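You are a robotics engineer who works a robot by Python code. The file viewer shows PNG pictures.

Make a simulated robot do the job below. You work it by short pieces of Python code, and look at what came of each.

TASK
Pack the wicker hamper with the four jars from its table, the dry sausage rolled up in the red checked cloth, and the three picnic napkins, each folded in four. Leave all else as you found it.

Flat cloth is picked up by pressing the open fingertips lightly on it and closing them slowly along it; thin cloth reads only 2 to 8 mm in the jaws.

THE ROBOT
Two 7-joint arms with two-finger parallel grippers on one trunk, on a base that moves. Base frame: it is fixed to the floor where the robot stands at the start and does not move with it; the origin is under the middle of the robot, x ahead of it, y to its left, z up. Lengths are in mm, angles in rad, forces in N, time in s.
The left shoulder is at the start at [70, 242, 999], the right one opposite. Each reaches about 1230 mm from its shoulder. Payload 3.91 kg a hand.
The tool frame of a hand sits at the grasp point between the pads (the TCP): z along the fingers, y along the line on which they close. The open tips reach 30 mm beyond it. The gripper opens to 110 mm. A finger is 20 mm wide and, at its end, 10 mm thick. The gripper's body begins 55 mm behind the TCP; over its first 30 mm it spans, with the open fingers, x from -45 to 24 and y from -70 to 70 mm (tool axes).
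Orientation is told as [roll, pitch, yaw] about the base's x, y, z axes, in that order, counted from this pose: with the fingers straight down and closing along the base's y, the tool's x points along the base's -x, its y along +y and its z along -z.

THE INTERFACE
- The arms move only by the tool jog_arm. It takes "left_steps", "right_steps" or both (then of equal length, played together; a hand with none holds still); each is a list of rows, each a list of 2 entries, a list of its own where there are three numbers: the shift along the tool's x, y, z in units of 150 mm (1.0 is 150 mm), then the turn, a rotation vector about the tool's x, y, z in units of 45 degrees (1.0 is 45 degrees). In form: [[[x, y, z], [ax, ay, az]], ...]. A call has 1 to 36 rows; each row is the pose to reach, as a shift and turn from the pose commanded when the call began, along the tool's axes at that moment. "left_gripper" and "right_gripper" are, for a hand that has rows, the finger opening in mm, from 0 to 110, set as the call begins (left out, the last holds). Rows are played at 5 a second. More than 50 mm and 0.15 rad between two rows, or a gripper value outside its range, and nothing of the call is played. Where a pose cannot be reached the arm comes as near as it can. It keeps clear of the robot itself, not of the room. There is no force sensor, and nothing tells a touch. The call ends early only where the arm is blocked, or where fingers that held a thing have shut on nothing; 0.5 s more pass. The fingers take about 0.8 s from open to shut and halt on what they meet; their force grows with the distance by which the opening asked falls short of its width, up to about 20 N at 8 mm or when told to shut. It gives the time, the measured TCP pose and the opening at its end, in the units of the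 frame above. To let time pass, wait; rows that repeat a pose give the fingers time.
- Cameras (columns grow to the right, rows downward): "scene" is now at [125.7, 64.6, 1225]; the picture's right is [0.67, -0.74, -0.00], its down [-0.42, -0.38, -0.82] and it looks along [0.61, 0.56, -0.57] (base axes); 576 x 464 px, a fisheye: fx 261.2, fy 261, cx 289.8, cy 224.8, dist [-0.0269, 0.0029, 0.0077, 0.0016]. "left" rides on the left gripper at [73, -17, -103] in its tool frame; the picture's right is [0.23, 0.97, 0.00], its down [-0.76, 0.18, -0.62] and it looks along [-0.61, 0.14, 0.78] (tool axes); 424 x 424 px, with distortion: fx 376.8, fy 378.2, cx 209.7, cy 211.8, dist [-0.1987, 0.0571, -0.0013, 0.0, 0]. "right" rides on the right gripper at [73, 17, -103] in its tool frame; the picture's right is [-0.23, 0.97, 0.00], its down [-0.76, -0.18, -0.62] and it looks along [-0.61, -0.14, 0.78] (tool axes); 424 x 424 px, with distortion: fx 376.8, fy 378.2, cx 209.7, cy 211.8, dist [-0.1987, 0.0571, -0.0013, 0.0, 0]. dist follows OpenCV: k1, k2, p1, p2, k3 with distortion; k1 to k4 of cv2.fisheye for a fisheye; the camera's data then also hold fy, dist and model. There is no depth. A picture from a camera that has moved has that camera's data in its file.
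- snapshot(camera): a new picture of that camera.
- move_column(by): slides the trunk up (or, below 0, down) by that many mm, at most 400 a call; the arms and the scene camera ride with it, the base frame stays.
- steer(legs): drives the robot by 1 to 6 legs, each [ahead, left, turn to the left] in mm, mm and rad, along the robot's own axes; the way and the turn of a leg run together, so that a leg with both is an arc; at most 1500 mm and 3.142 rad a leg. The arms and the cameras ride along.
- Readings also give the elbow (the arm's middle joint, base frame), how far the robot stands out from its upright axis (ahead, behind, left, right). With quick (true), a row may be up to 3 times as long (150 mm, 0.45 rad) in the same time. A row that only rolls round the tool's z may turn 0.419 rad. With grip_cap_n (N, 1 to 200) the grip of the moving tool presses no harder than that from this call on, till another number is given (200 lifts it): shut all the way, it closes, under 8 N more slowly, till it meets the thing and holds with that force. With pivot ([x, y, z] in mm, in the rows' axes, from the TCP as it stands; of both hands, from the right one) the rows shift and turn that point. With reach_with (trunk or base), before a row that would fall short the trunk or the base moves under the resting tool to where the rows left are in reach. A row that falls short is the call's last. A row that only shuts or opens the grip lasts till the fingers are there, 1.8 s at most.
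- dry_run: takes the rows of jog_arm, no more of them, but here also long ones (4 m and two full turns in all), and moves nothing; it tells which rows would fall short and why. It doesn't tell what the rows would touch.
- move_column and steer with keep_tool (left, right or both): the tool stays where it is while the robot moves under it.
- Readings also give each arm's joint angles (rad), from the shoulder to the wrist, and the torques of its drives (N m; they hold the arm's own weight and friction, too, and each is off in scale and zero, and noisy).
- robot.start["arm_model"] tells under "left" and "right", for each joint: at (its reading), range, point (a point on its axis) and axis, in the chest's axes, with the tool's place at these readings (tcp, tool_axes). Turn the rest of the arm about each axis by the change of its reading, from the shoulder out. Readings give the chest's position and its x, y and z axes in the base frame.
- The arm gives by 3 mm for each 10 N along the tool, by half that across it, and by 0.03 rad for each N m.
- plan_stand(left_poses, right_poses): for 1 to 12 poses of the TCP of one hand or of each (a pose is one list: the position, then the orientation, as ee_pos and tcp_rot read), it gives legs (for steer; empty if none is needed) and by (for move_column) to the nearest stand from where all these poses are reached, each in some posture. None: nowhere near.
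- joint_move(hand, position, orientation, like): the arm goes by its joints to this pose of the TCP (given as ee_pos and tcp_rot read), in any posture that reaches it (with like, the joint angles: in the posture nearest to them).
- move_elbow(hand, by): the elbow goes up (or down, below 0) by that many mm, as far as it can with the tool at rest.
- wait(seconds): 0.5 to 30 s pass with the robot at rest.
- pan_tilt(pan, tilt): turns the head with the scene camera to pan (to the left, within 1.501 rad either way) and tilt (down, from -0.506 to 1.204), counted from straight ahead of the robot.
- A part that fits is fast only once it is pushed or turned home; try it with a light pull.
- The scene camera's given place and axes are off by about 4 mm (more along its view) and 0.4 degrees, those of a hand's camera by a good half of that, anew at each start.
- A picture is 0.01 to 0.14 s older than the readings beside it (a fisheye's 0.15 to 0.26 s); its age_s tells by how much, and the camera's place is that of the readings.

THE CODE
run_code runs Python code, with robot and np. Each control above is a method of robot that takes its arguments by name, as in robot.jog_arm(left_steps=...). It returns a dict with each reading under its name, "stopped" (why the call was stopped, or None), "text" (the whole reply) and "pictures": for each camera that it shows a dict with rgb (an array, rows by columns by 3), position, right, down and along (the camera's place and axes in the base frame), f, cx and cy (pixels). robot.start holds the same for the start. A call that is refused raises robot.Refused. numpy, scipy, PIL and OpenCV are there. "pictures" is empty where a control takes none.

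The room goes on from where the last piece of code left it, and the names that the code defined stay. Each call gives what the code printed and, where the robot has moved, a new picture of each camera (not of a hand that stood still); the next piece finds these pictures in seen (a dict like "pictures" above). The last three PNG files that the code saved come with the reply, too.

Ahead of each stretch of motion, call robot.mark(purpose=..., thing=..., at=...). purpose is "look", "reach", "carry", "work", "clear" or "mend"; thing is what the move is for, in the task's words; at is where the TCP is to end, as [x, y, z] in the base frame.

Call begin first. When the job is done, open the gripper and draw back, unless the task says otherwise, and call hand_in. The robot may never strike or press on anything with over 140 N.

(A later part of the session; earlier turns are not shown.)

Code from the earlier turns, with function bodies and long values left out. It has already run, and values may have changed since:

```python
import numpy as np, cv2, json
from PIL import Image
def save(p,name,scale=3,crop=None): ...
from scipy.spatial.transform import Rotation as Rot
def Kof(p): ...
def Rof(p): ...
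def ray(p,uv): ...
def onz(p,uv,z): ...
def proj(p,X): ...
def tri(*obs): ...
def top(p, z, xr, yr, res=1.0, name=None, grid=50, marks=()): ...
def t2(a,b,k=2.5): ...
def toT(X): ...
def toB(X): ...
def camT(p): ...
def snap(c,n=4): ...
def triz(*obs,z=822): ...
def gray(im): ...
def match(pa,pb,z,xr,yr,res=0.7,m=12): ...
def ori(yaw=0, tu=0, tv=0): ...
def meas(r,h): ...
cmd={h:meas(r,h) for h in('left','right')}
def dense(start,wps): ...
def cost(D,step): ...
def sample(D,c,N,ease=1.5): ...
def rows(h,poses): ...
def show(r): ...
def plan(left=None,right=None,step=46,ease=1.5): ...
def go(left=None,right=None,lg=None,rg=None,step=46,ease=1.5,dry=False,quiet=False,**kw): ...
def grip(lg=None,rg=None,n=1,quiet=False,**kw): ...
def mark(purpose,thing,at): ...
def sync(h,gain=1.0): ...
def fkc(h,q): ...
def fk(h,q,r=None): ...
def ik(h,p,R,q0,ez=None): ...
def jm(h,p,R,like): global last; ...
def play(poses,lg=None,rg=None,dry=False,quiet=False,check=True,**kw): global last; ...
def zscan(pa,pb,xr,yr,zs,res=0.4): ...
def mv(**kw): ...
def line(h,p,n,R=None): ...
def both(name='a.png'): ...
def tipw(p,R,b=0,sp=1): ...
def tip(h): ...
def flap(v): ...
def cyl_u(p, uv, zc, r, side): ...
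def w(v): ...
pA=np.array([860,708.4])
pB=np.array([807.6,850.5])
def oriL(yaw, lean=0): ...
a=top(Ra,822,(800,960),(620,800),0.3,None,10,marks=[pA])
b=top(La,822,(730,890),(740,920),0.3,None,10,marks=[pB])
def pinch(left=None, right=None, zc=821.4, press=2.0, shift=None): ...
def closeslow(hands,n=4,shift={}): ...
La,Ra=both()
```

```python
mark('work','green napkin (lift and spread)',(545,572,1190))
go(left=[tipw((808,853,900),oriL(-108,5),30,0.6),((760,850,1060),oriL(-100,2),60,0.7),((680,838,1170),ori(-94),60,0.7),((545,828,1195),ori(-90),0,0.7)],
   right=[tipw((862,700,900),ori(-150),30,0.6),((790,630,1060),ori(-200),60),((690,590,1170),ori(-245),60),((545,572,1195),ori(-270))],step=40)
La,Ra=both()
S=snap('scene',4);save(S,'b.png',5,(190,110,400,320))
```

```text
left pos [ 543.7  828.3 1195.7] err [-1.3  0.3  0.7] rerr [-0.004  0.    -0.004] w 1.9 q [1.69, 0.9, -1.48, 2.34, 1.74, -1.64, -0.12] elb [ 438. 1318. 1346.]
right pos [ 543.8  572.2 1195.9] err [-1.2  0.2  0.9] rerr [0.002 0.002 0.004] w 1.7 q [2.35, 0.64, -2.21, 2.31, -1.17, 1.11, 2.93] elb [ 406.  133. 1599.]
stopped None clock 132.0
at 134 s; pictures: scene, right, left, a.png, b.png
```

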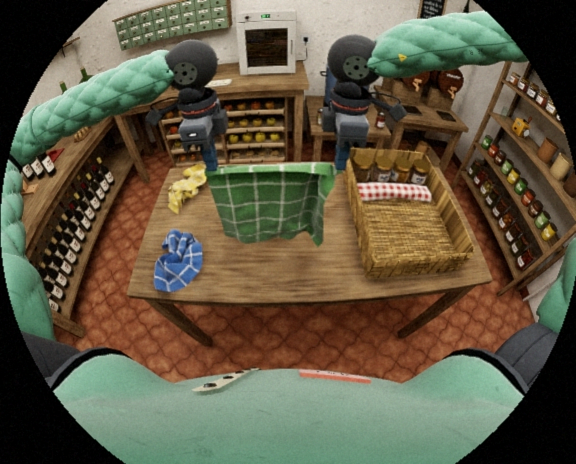

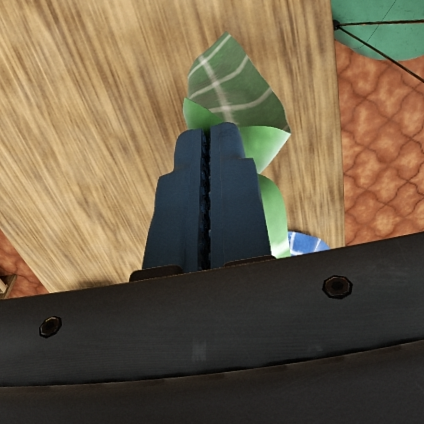

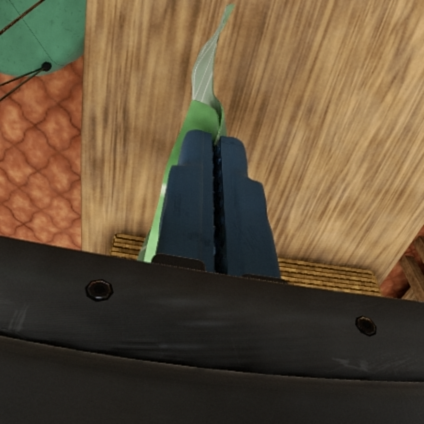

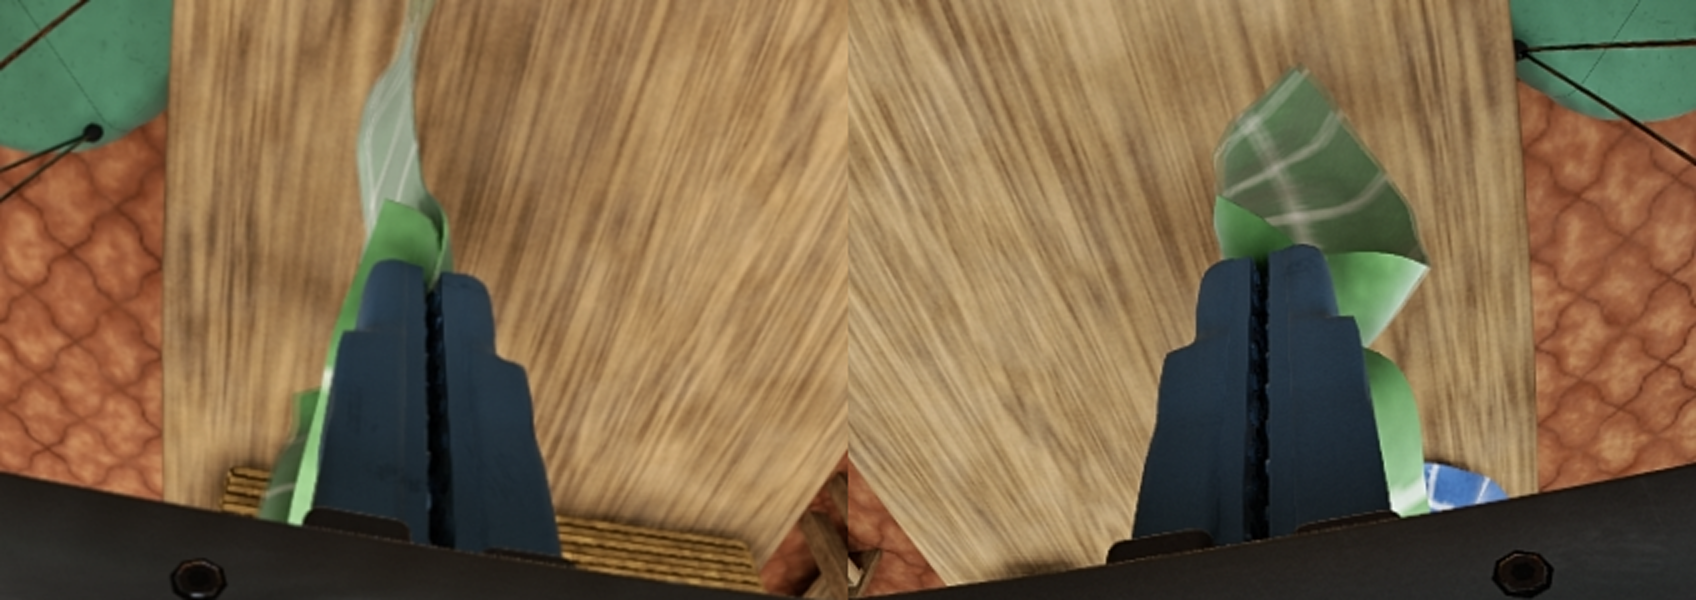

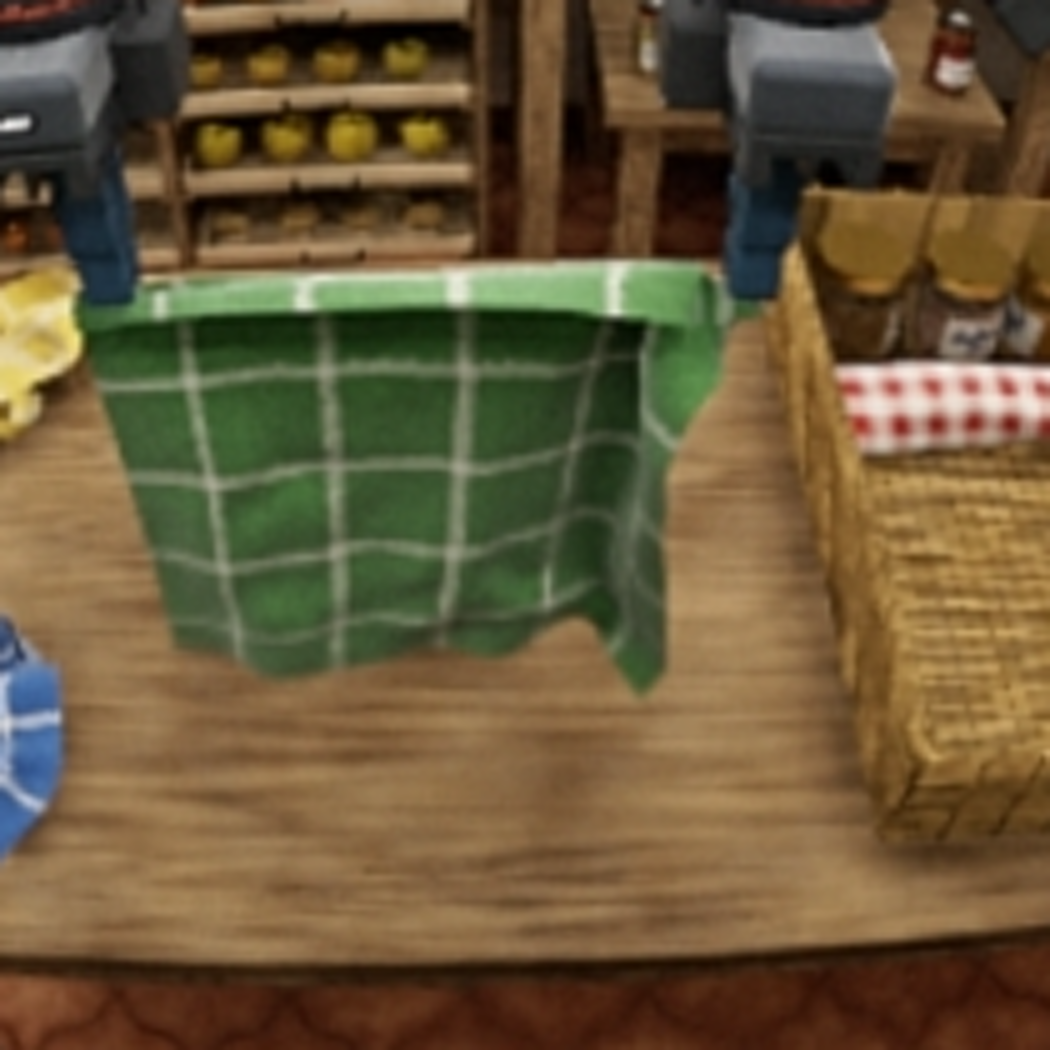

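```python
def front(p,u,vr,zr,res=0.5,name=None,grid=25):
    zs=np.arange(zr[1],zr[0],-res); ys=np.arange(vr[1],vr[0],-res)
    YY,ZZ=np.meshgrid(ys,zs)
    uv=proj(p,np.c_[np.full(YY.size,u),YY.ravel(),ZZ.ravel()]).astype(np.float32)
    im=cv2.remap(p['rgb'],uv[:,0].reshape(YY.shape),uv[:,1].reshape(YY.shape),cv2.INTER_CUBIC)
    im=(255*(im/255.)**0.75).astype(np.uint8); ov=im.copy()
    for z in range(int(np.ceil(zr[0]/grid))*grid,int(zr[1])+1,grid):
        r=int(round((zr[1]-z)/res)); cv2.line(ov,(0,r),(im.shape[1],r),(0,255,255),1); cv2.putText(im,str(z),(2,r-2),0,0.4,(255,255,255),1); cv2.putText(ov,str(z),(2,r-2),0,0.4,(255,255,255),1)
    for y in range(int(np.ceil(vr[0]/grid))*grid,int(vr[1])+1,grid):
        c=int(round((vr[1]-y)/res)); cv2.line(ov,(c,0),(c,im.shape[0]),(0,255,255),1); cv2.putText(im,str(y),(c+2,12),0,0.4,(255,255,255),1); cv2.putText(ov,str(y),(c+2,12),0,0.4,(255,255,255),1)
    im=cv2.addWeighted(im,0.8,ov,0.2,0)
    if name: Image.fromarray(im).save(name)
    return im
S=snap('scene',10)
front(S,545,(510,900),(800,1220),0.4,'a.png');
```

```text
at 134 s; pictures: a.png
```

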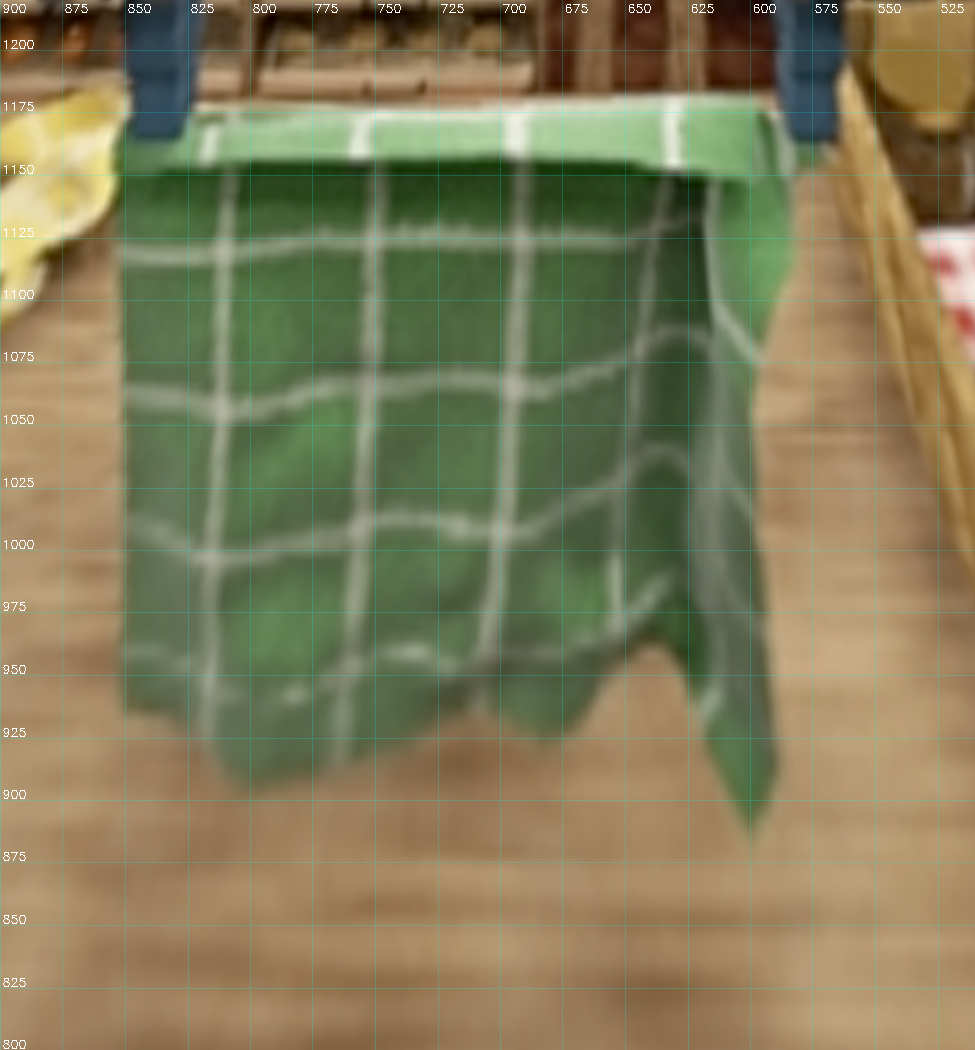

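```python
mark('work','green napkin (spread)',(545,559,1180))
go(left=[((545,841,1185),None)],right=[((545,559,1185),None)],step=10)
La,Ra=both()
S=snap('scene',6);front(S,545,(510,900),(800,1220),0.4,'b.png');
```

```text
left pos [ 543.9  840.2 1185.7] err [-1.1 -0.8  0.7] rerr [-0.009  0.    -0.005] w 1.9 q [1.68, 0.92, -1.49, 2.34, 1.72, -1.64, -0.14] elb [ 427. 1329. 1338.]
right pos [ 544.5  560.5 1185.7] err [-0.5  1.5  0.7] rerr [0.007 0.002 0.004] w 1.7 q [2.34, 0.67, -2.23, 2.32, -1.19, 1.1, 2.93] elb [ 404.  123. 1591.]
stopped None clock 134.8
at 136 s; pictures: scene, right, left, a.png, b.png
```

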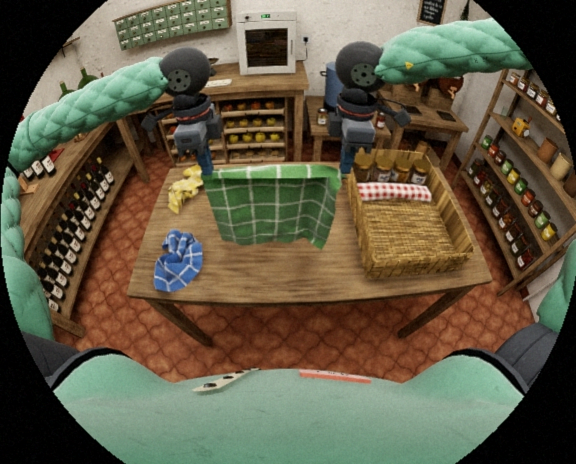

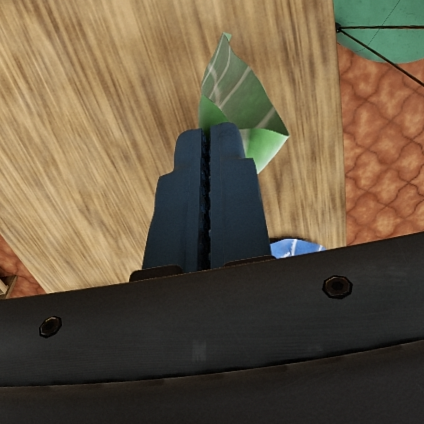

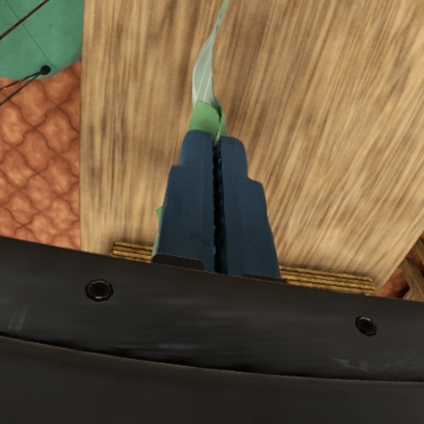

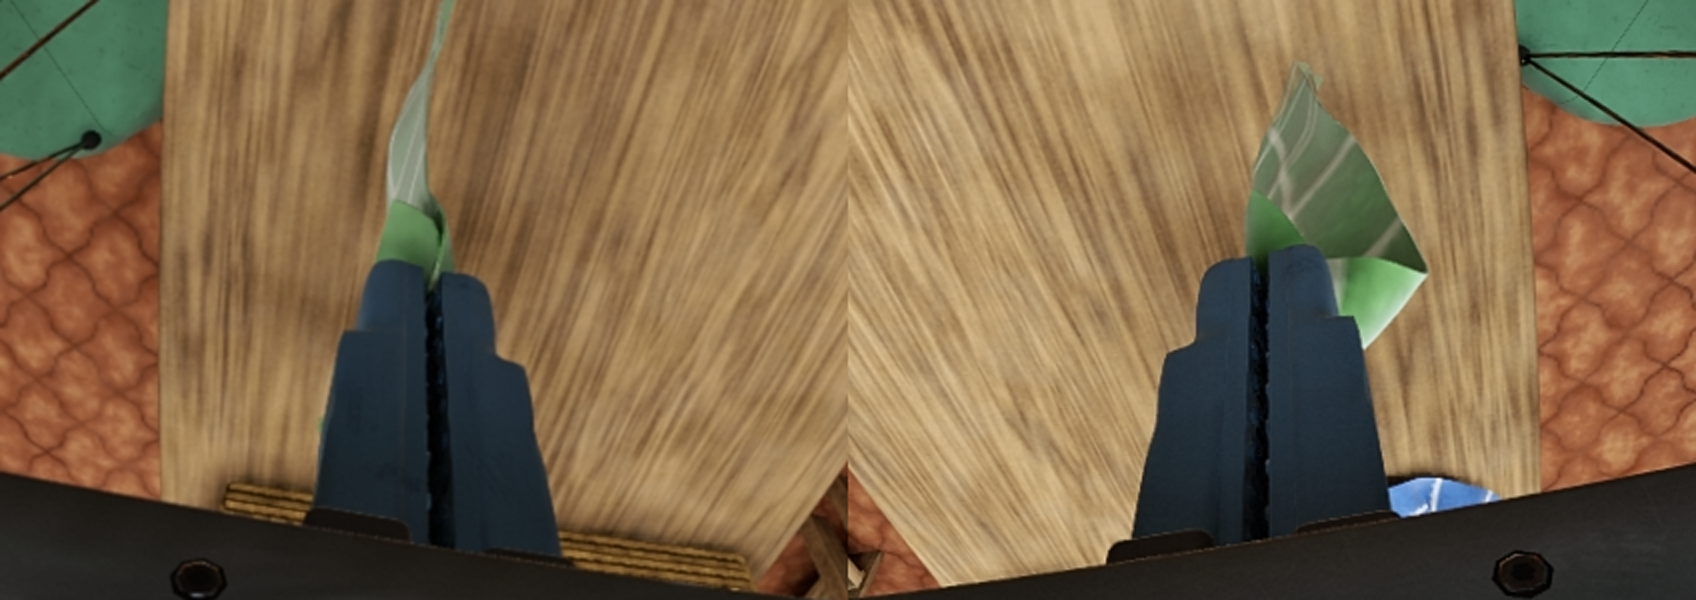

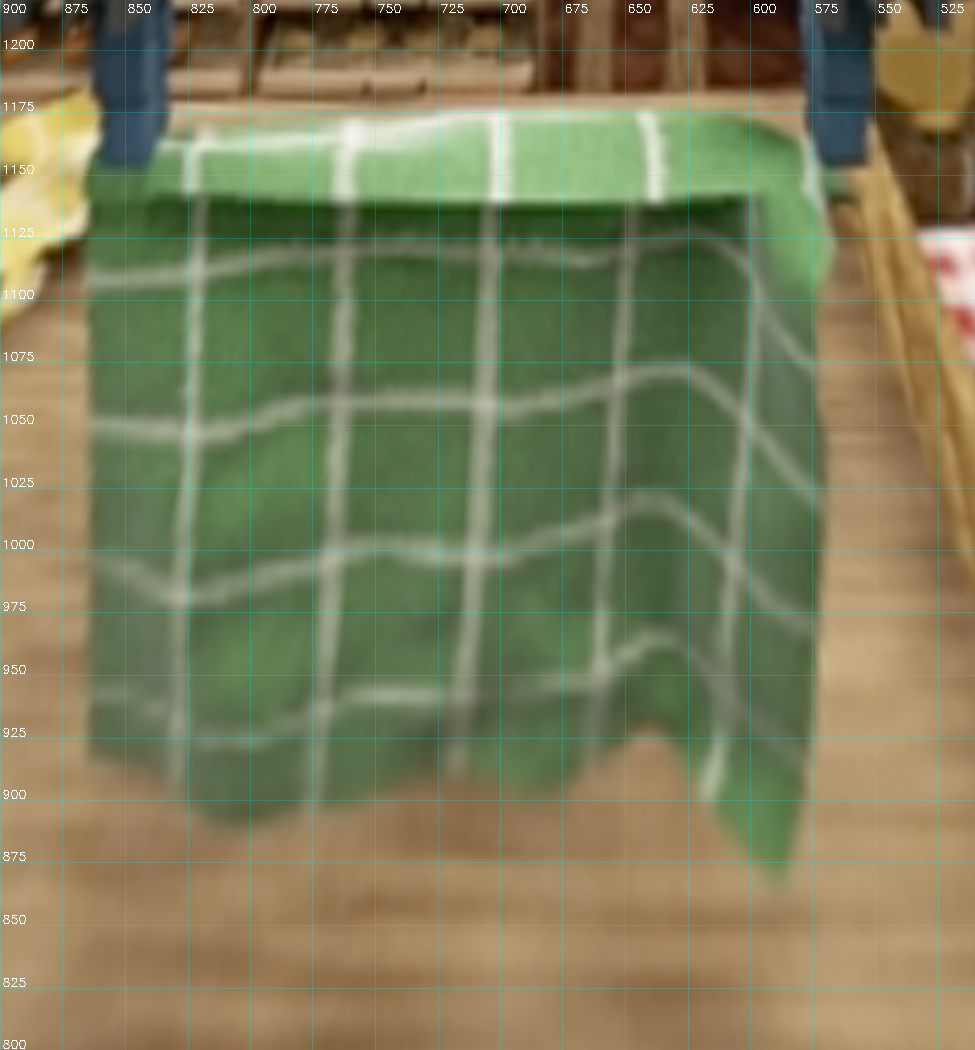

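```python
RL,RR=ori(-90),ori(-270)
def pair(path,vl,vr,RL,RR,b=20):
    mk=lambda v,R:[tipw((p[0],v,p[1]),R,b if i<len(path)-1 else 0,p[2] if len(p)>2 else 1) for i,p in enumerate(path)]
    return dict(left=mk(vl,RL),right=mk(vr,RR))
mark('work','green napkin (lay its lower half down)',(760,560,966))
go(**pair([(550,1105),(610,1060),(760,938)],840,560,RL,RR),step=26)
La,Ra=both()
S=snap('scene',6);top(S,822,(500,850),(490,910),0.5,'b.png',25);
```

```text
left pos [758.6 839.  968.6] err [-1.4 -1.   0.6] rerr [-0.007  0.    -0.005] w 1.9 q [1.44, 0.76, -1.65, 1.84, 1.43, -1.42, -0.48] elb [ 490. 1263. 1241.]
right pos [758.4 561.  968.2] err [-1.6  1.   0.2] rerr [ 0.    -0.002  0.002] w 1.7 q [1.91, 0.52, -2.28, 1.82, -1.4, 0.99, 2.71] elb [ 536.  192. 1434.]
stopped None clock 140.0
at 140 s; pictures: scene, right, left, a.png, b.png
```

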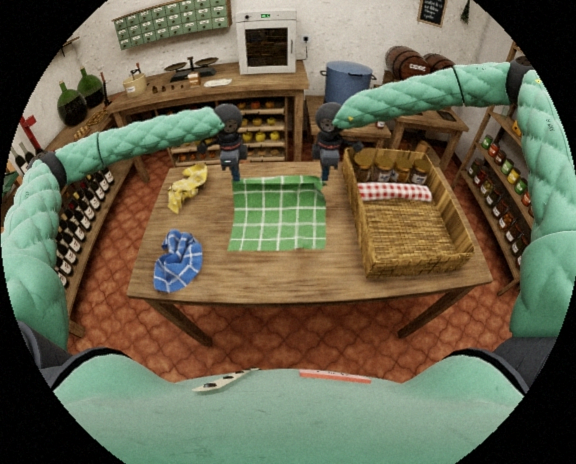

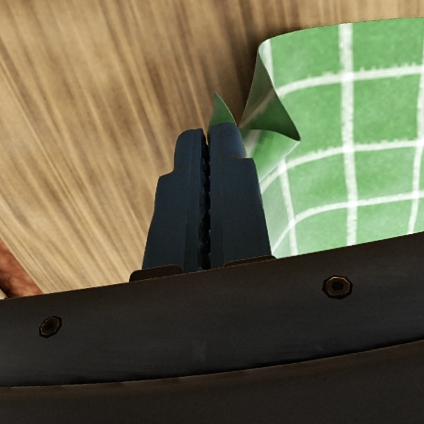

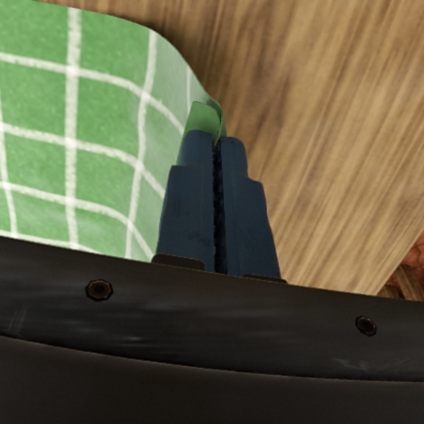

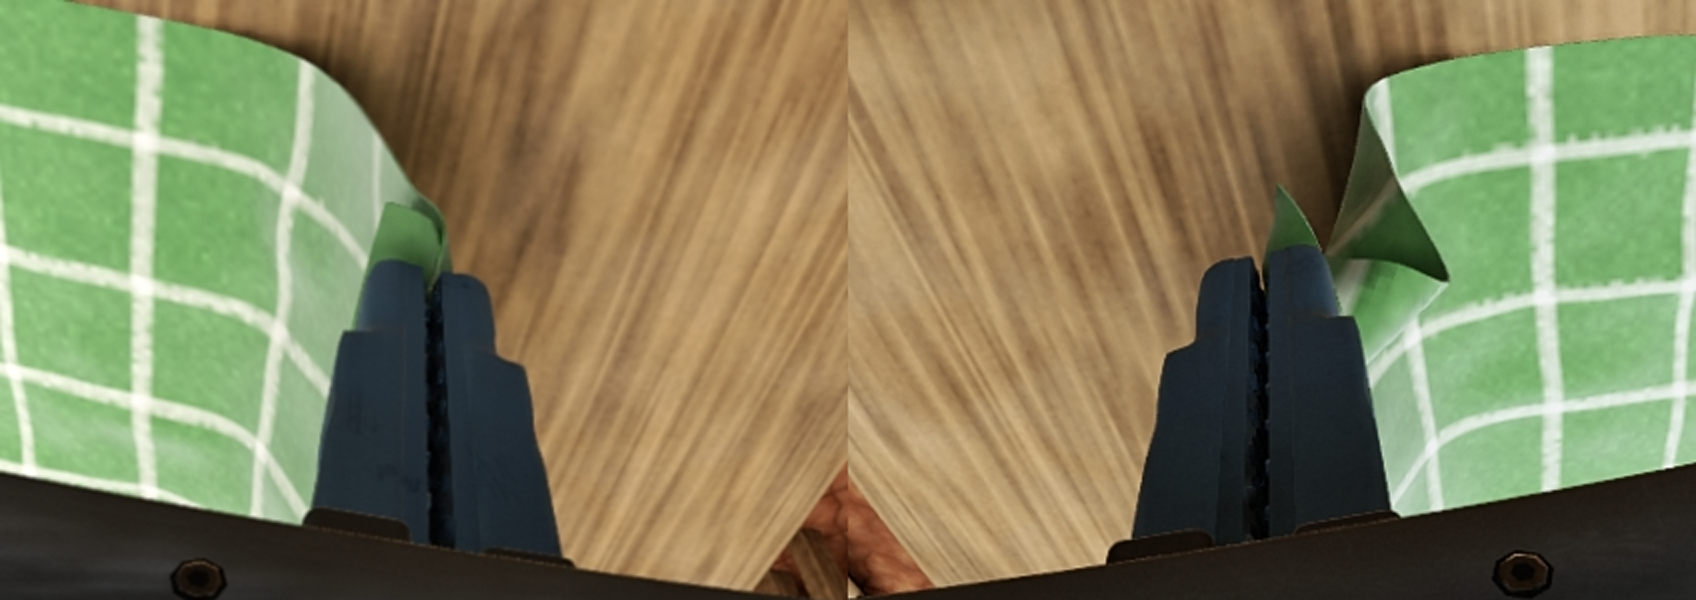

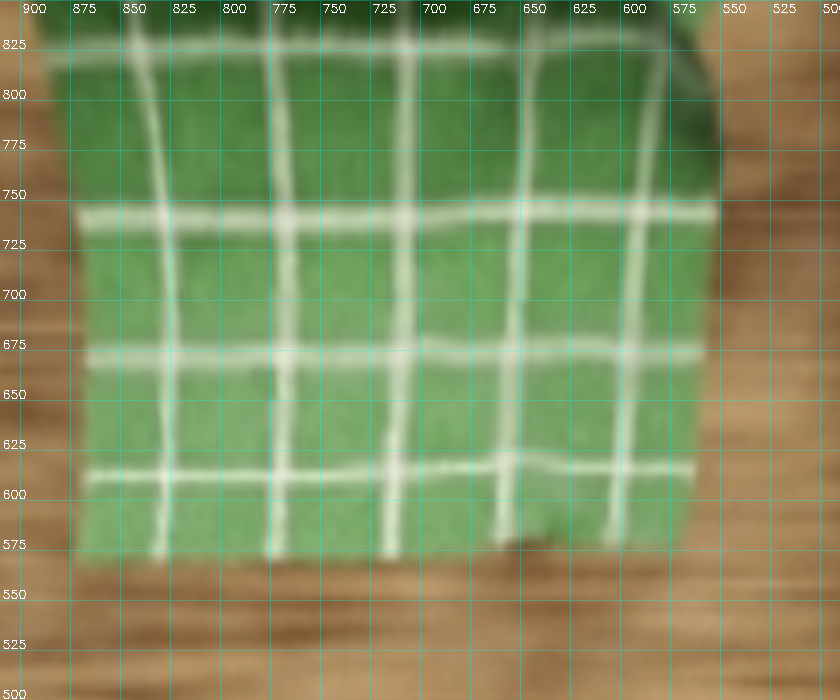

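```python
a=top(La,821.4,(560,800),(700,900),0.4,None,25);b=top(Ra,821.4,(560,800),(520,720),0.4,None,25)
Image.fromarray(np.hstack([a,b])).save('a.png')
for z in (818,821.4,825):
    print(z,'L',match(La,S,z,(655,690),(775,850),0.5,15),'R',match(Ra,S,z,(655,690),(565,610),0.5,15))
```

```text
818 L (0.88, (8.0, 12.5)) R (0.85, (10.0, 8.0))
821.4 L (0.88, (4.0, 10.5)) R (0.85, (6.5, 10.0))
825 L (0.88, (0.5, 8.0)) R (0.85, (2.5, 12.0))
at 140 s; pictures: a.png
```

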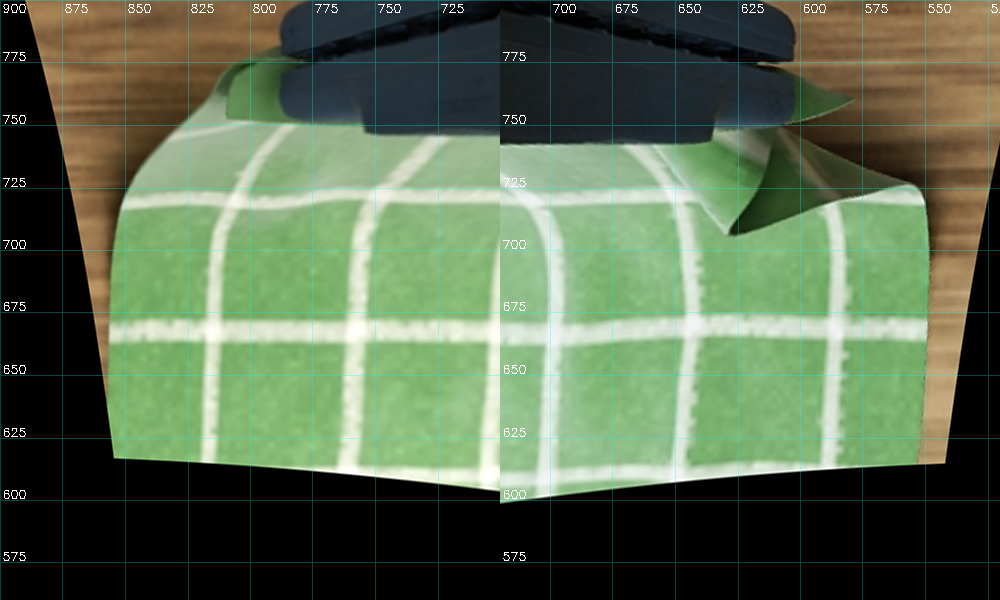

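```python
SCc=dict(dp=np.array([-3.5,-5,-3.0]),R=Rot.from_euler('z',-0.009).as_matrix())
def snapS(n=6):
    p=snap('scene',n); p['position']=p['position']+SCc['dp']
    for k in('right','down','along'): p[k]=SCc['R']@p[k]
    return p
mark('work','green napkin (first fold)',(605,567,862))
W=pair([(722,930),(665,902),(625,865),(610,840)],840,560,RL,RR)
for h in W:
    for i,w_ in enumerate(W[h]): w_[0][1]+=(i+1)*1.75
go(**W,step=22)
La,Ra=both()
a=top(La,825,(520,780),(700,900),0.4,None,25);b=top(Ra,825,(520,780),(520,720),0.4,None,25)
Image.fromarray(np.hstack([a,b])).save('b.png')
S=snapS();top(S,822,(500,850),(490,910),0.5,'c.png',25);
```

```text
left pos [608.2 845.2 871.2] err [-1.8 -1.8  1.2] rerr [-0.009  0.    -0.005] w 1.9 q [1.31, 0.86, -1.74, 2.11, 1.22, -1.34, -0.26] elb [ 440. 1305. 1192.]
right pos [609.1 566.8 870.8] err [-0.9 -0.2  0.8] rerr [ 0.002 -0.002  0.002] w 1.7 q [1.55, 0.68, -2.04, 2.08, -1.85, 1.16, 3.03] elb [ 510.  119. 1272.]
stopped None clock 142.8
at 143 s; pictures: scene, right, left, a.png, b.png, c.png
```

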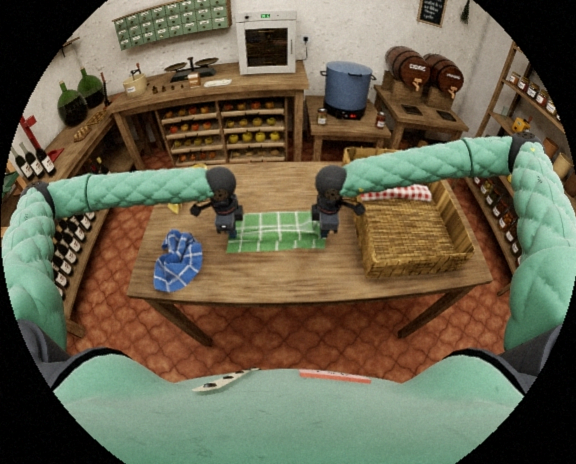

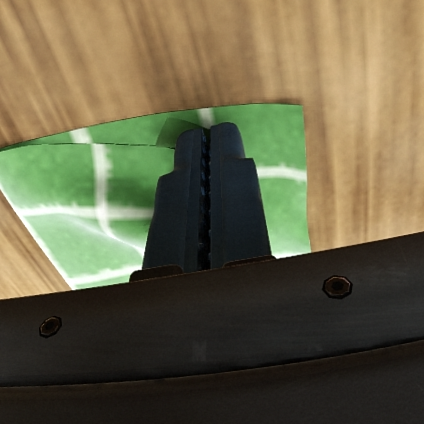

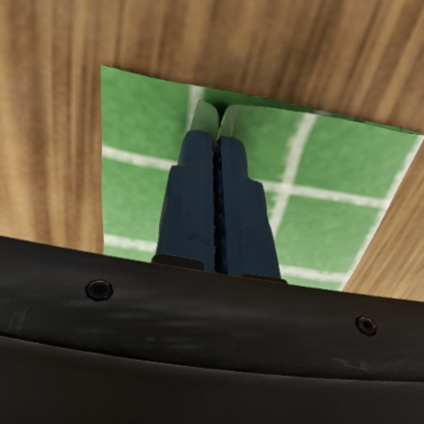

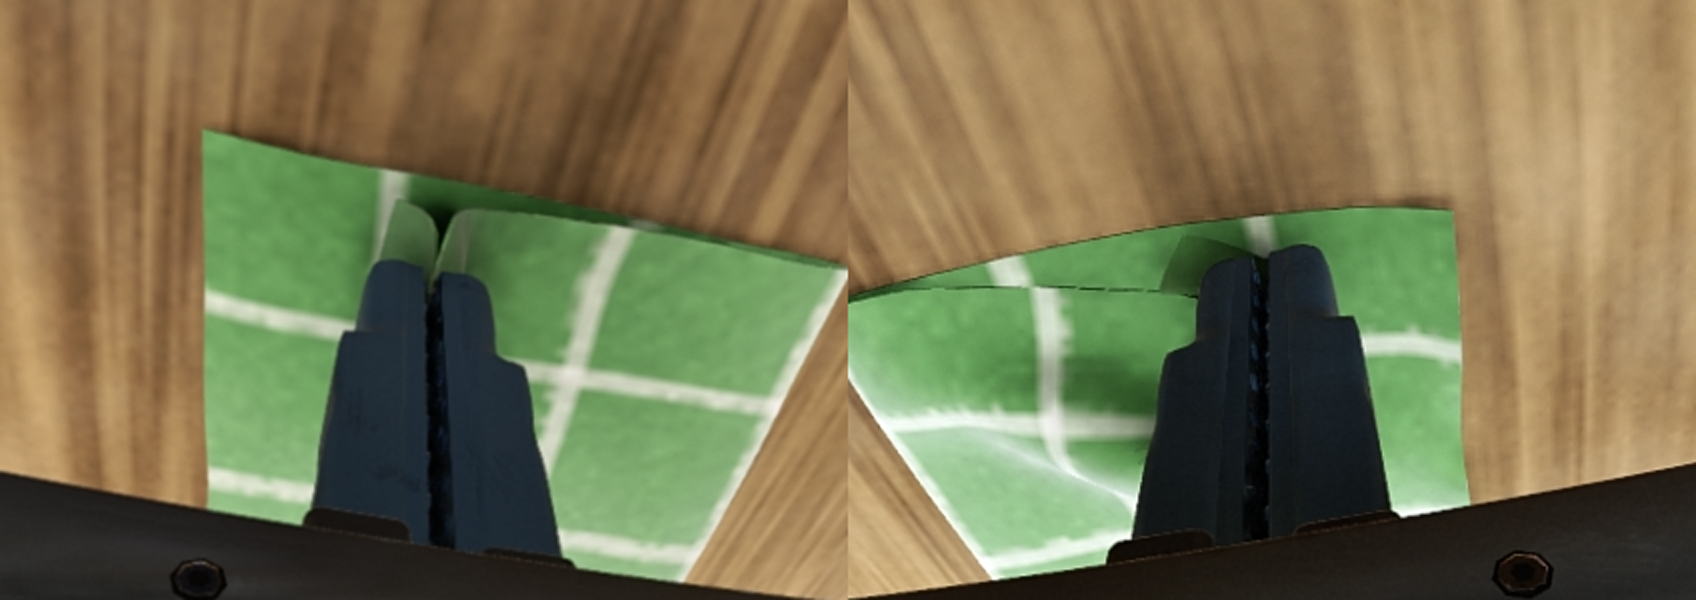

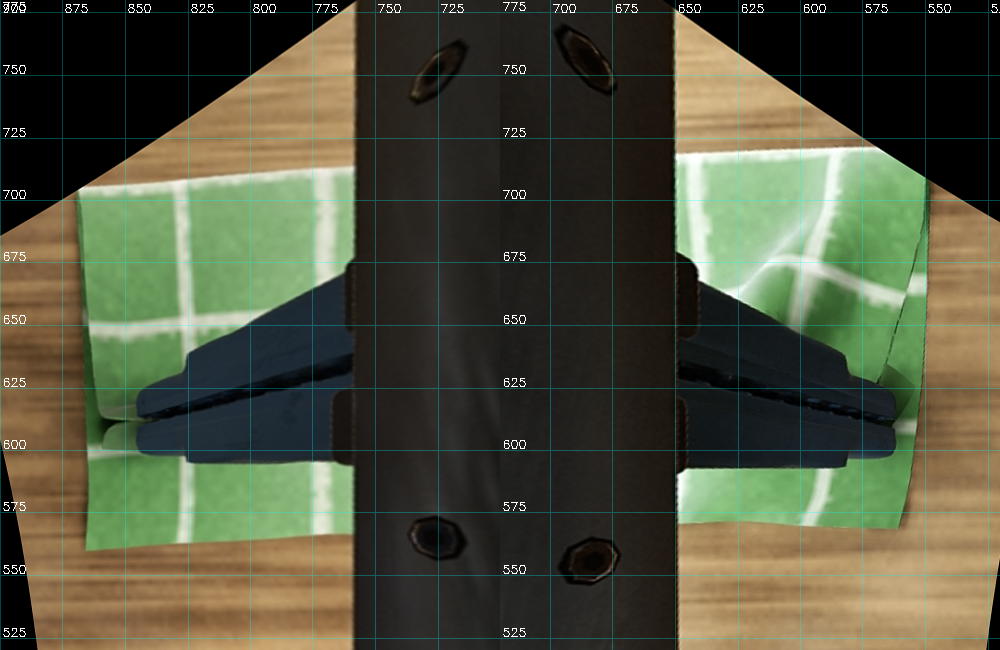

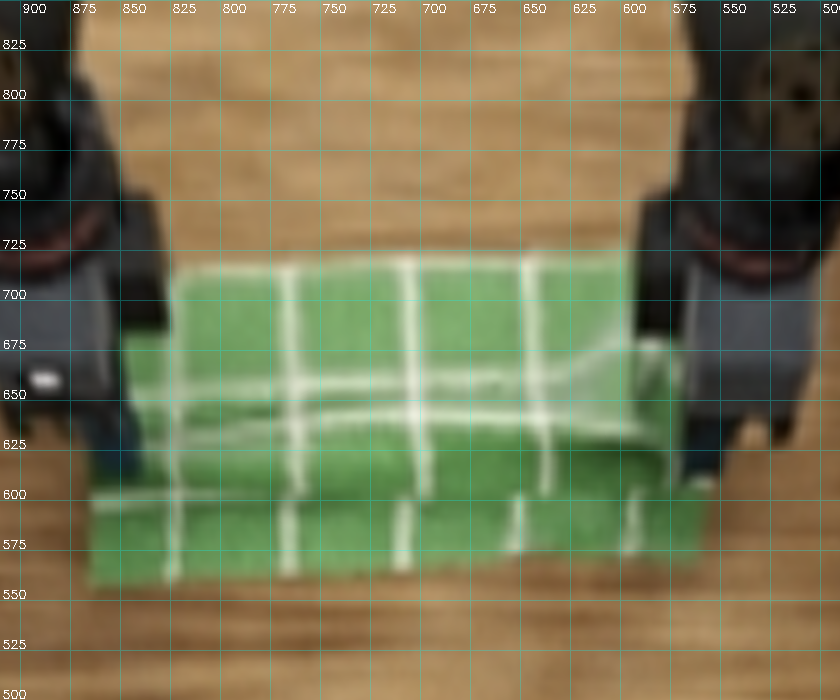

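```python
go(left=[tipw((607,847,843),RL,5),tipw((605,847,831),RL)],right=[tipw((602,567,856),ori(-270,-28),5),tipw((598,567,850),ori(-270,-32),5),tipw((606,567,836),ori(-270,-32))],step=10)
La,Ra=both()
S=snapS();top(S,822,(500,850),(490,910),0.5,'c.png',25);
```

```text
left pos [603.9 846.4 863.4] err [-1.1 -0.6  2.4] rerr [-0.007 -0.002 -0.005] w 1.9 q [1.29, 0.86, -1.75, 2.11, 1.2, -1.33, -0.26] elb [ 438. 1305. 1188.]
right pos [621.1 567.7 862.6] err [-0.8  0.7  1.2] rerr [-0.    -0.002 -0.007] w 1.7 q [1.48, 0.61, -1.97, 1.8, -1.23, 1.37, 2.65] elb [ 529.  151. 1241.]
stopped None clock 144.7
at 145 s; pictures: scene, right, left, a.png, c.png
```

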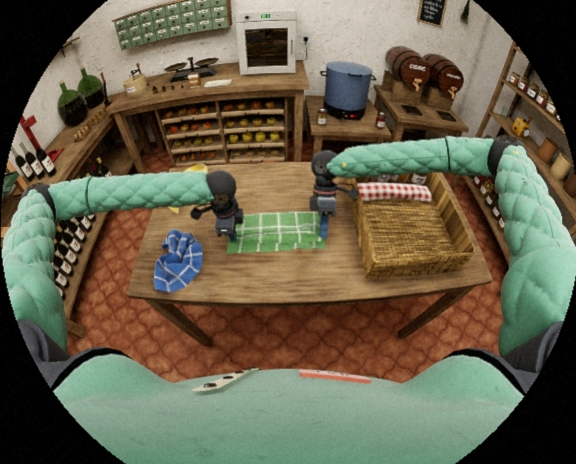

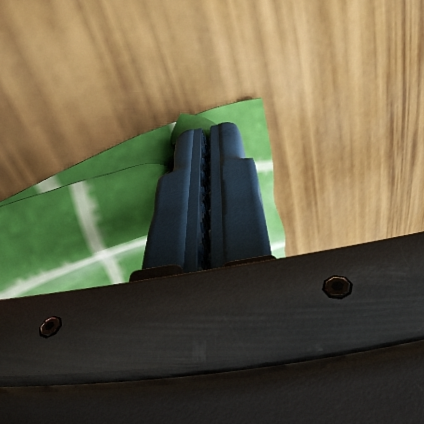

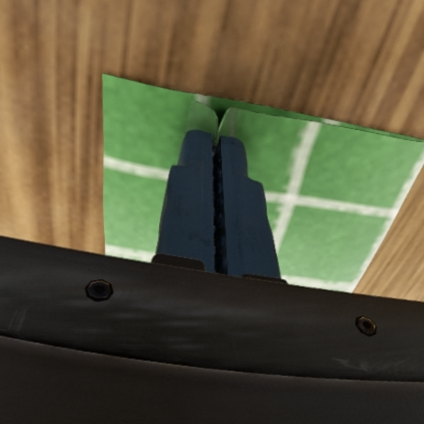

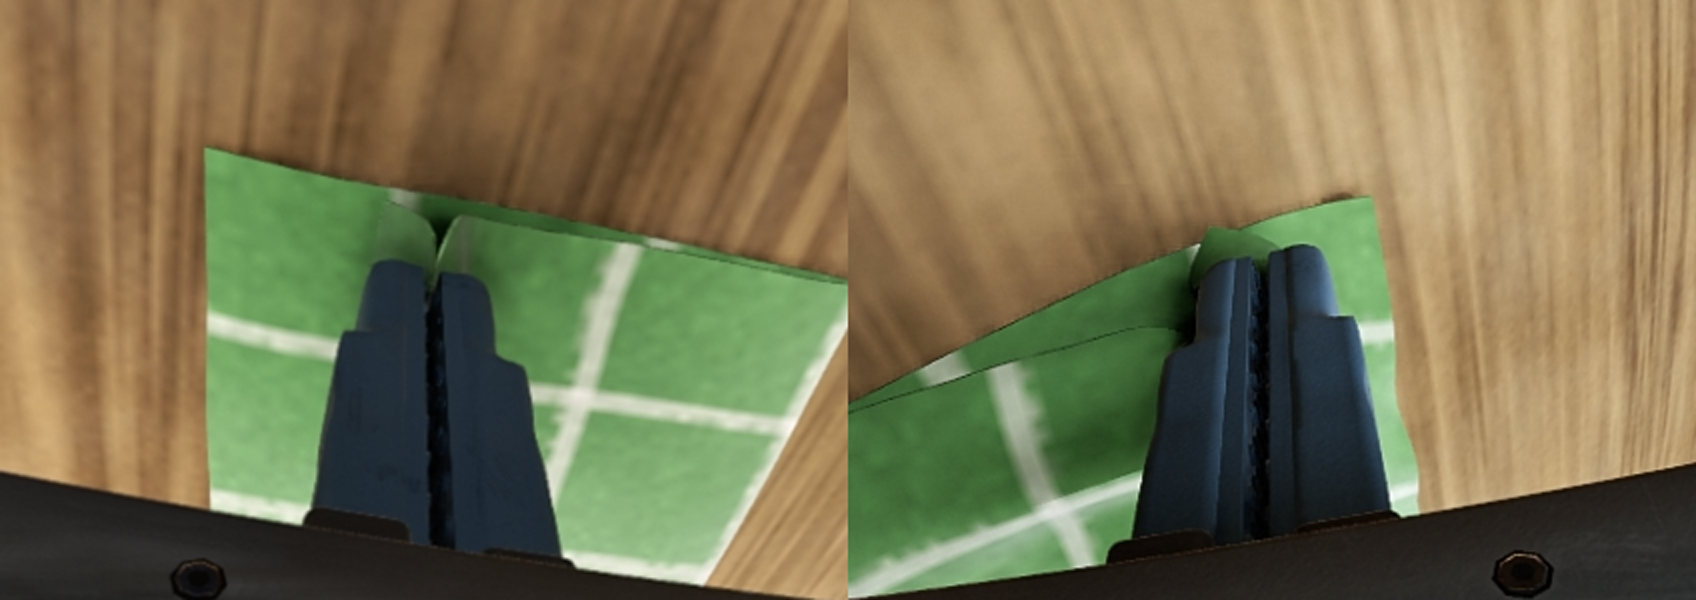

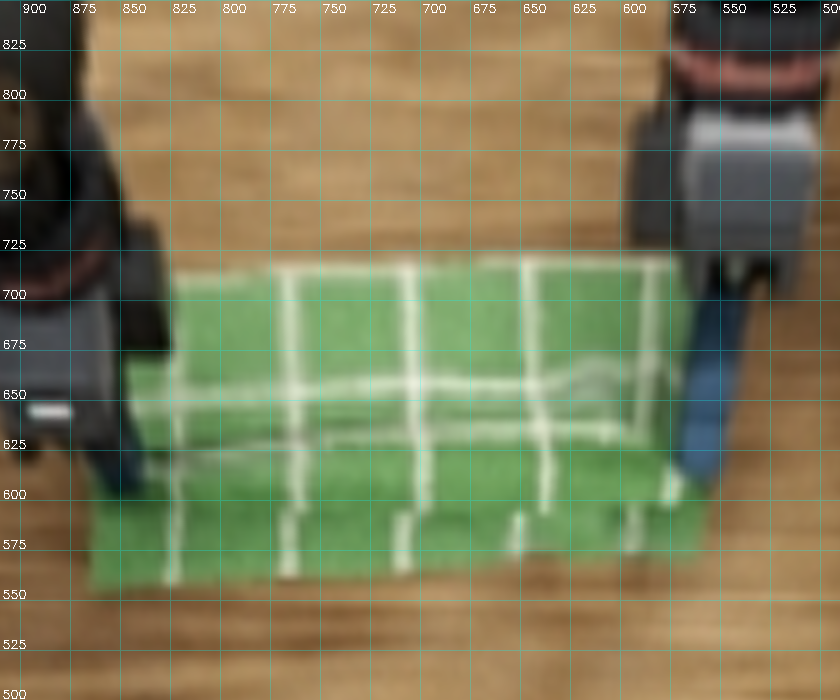

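```python
mark('clear','green napkin (after the first fold)',(620,560,990))
play({'left':line('left',cmd['left'][0]+np.array([-6,0,1]),3),'right':line('right',cmd['right'][0]+np.array([-4,0,5]),3)},lg=34,rg=26,quiet=True,check=False)
La,Ra=both('b.png')
go(left=[((599,850,900),None,20,0.6),((610,870,985),ori(-90))],right=[((630,565,905),None,20,0.6),((620,560,990),ori(-260))],step=40)
La,Ra=both()
S=snapS();top(S,822,(500,850),(490,910),0.5,'c.png',25);
```

```text
left pos [610.2 869.8 985.7] err [ 0.2 -0.2  0.7] rerr [-0.    -0.002 -0.004] w 33.8 q [1.43, 0.94, -1.66, 2.19, 1.38, -1.45, -0.3] elb [ 422. 1333. 1246.]
right pos [619.3 559.3 989.8] err [-0.7 -0.7 -0.2] rerr [-0.001  0.004 -0.001] w 25.6 q [1.7, 0.74, -1.96, 2.14, -1.66, 1.27, 2.8] elb [ 492.   96. 1337.]
stopped None clock 149.1
at 149 s; pictures: scene, right, left, b.png, a.png, c.png
```

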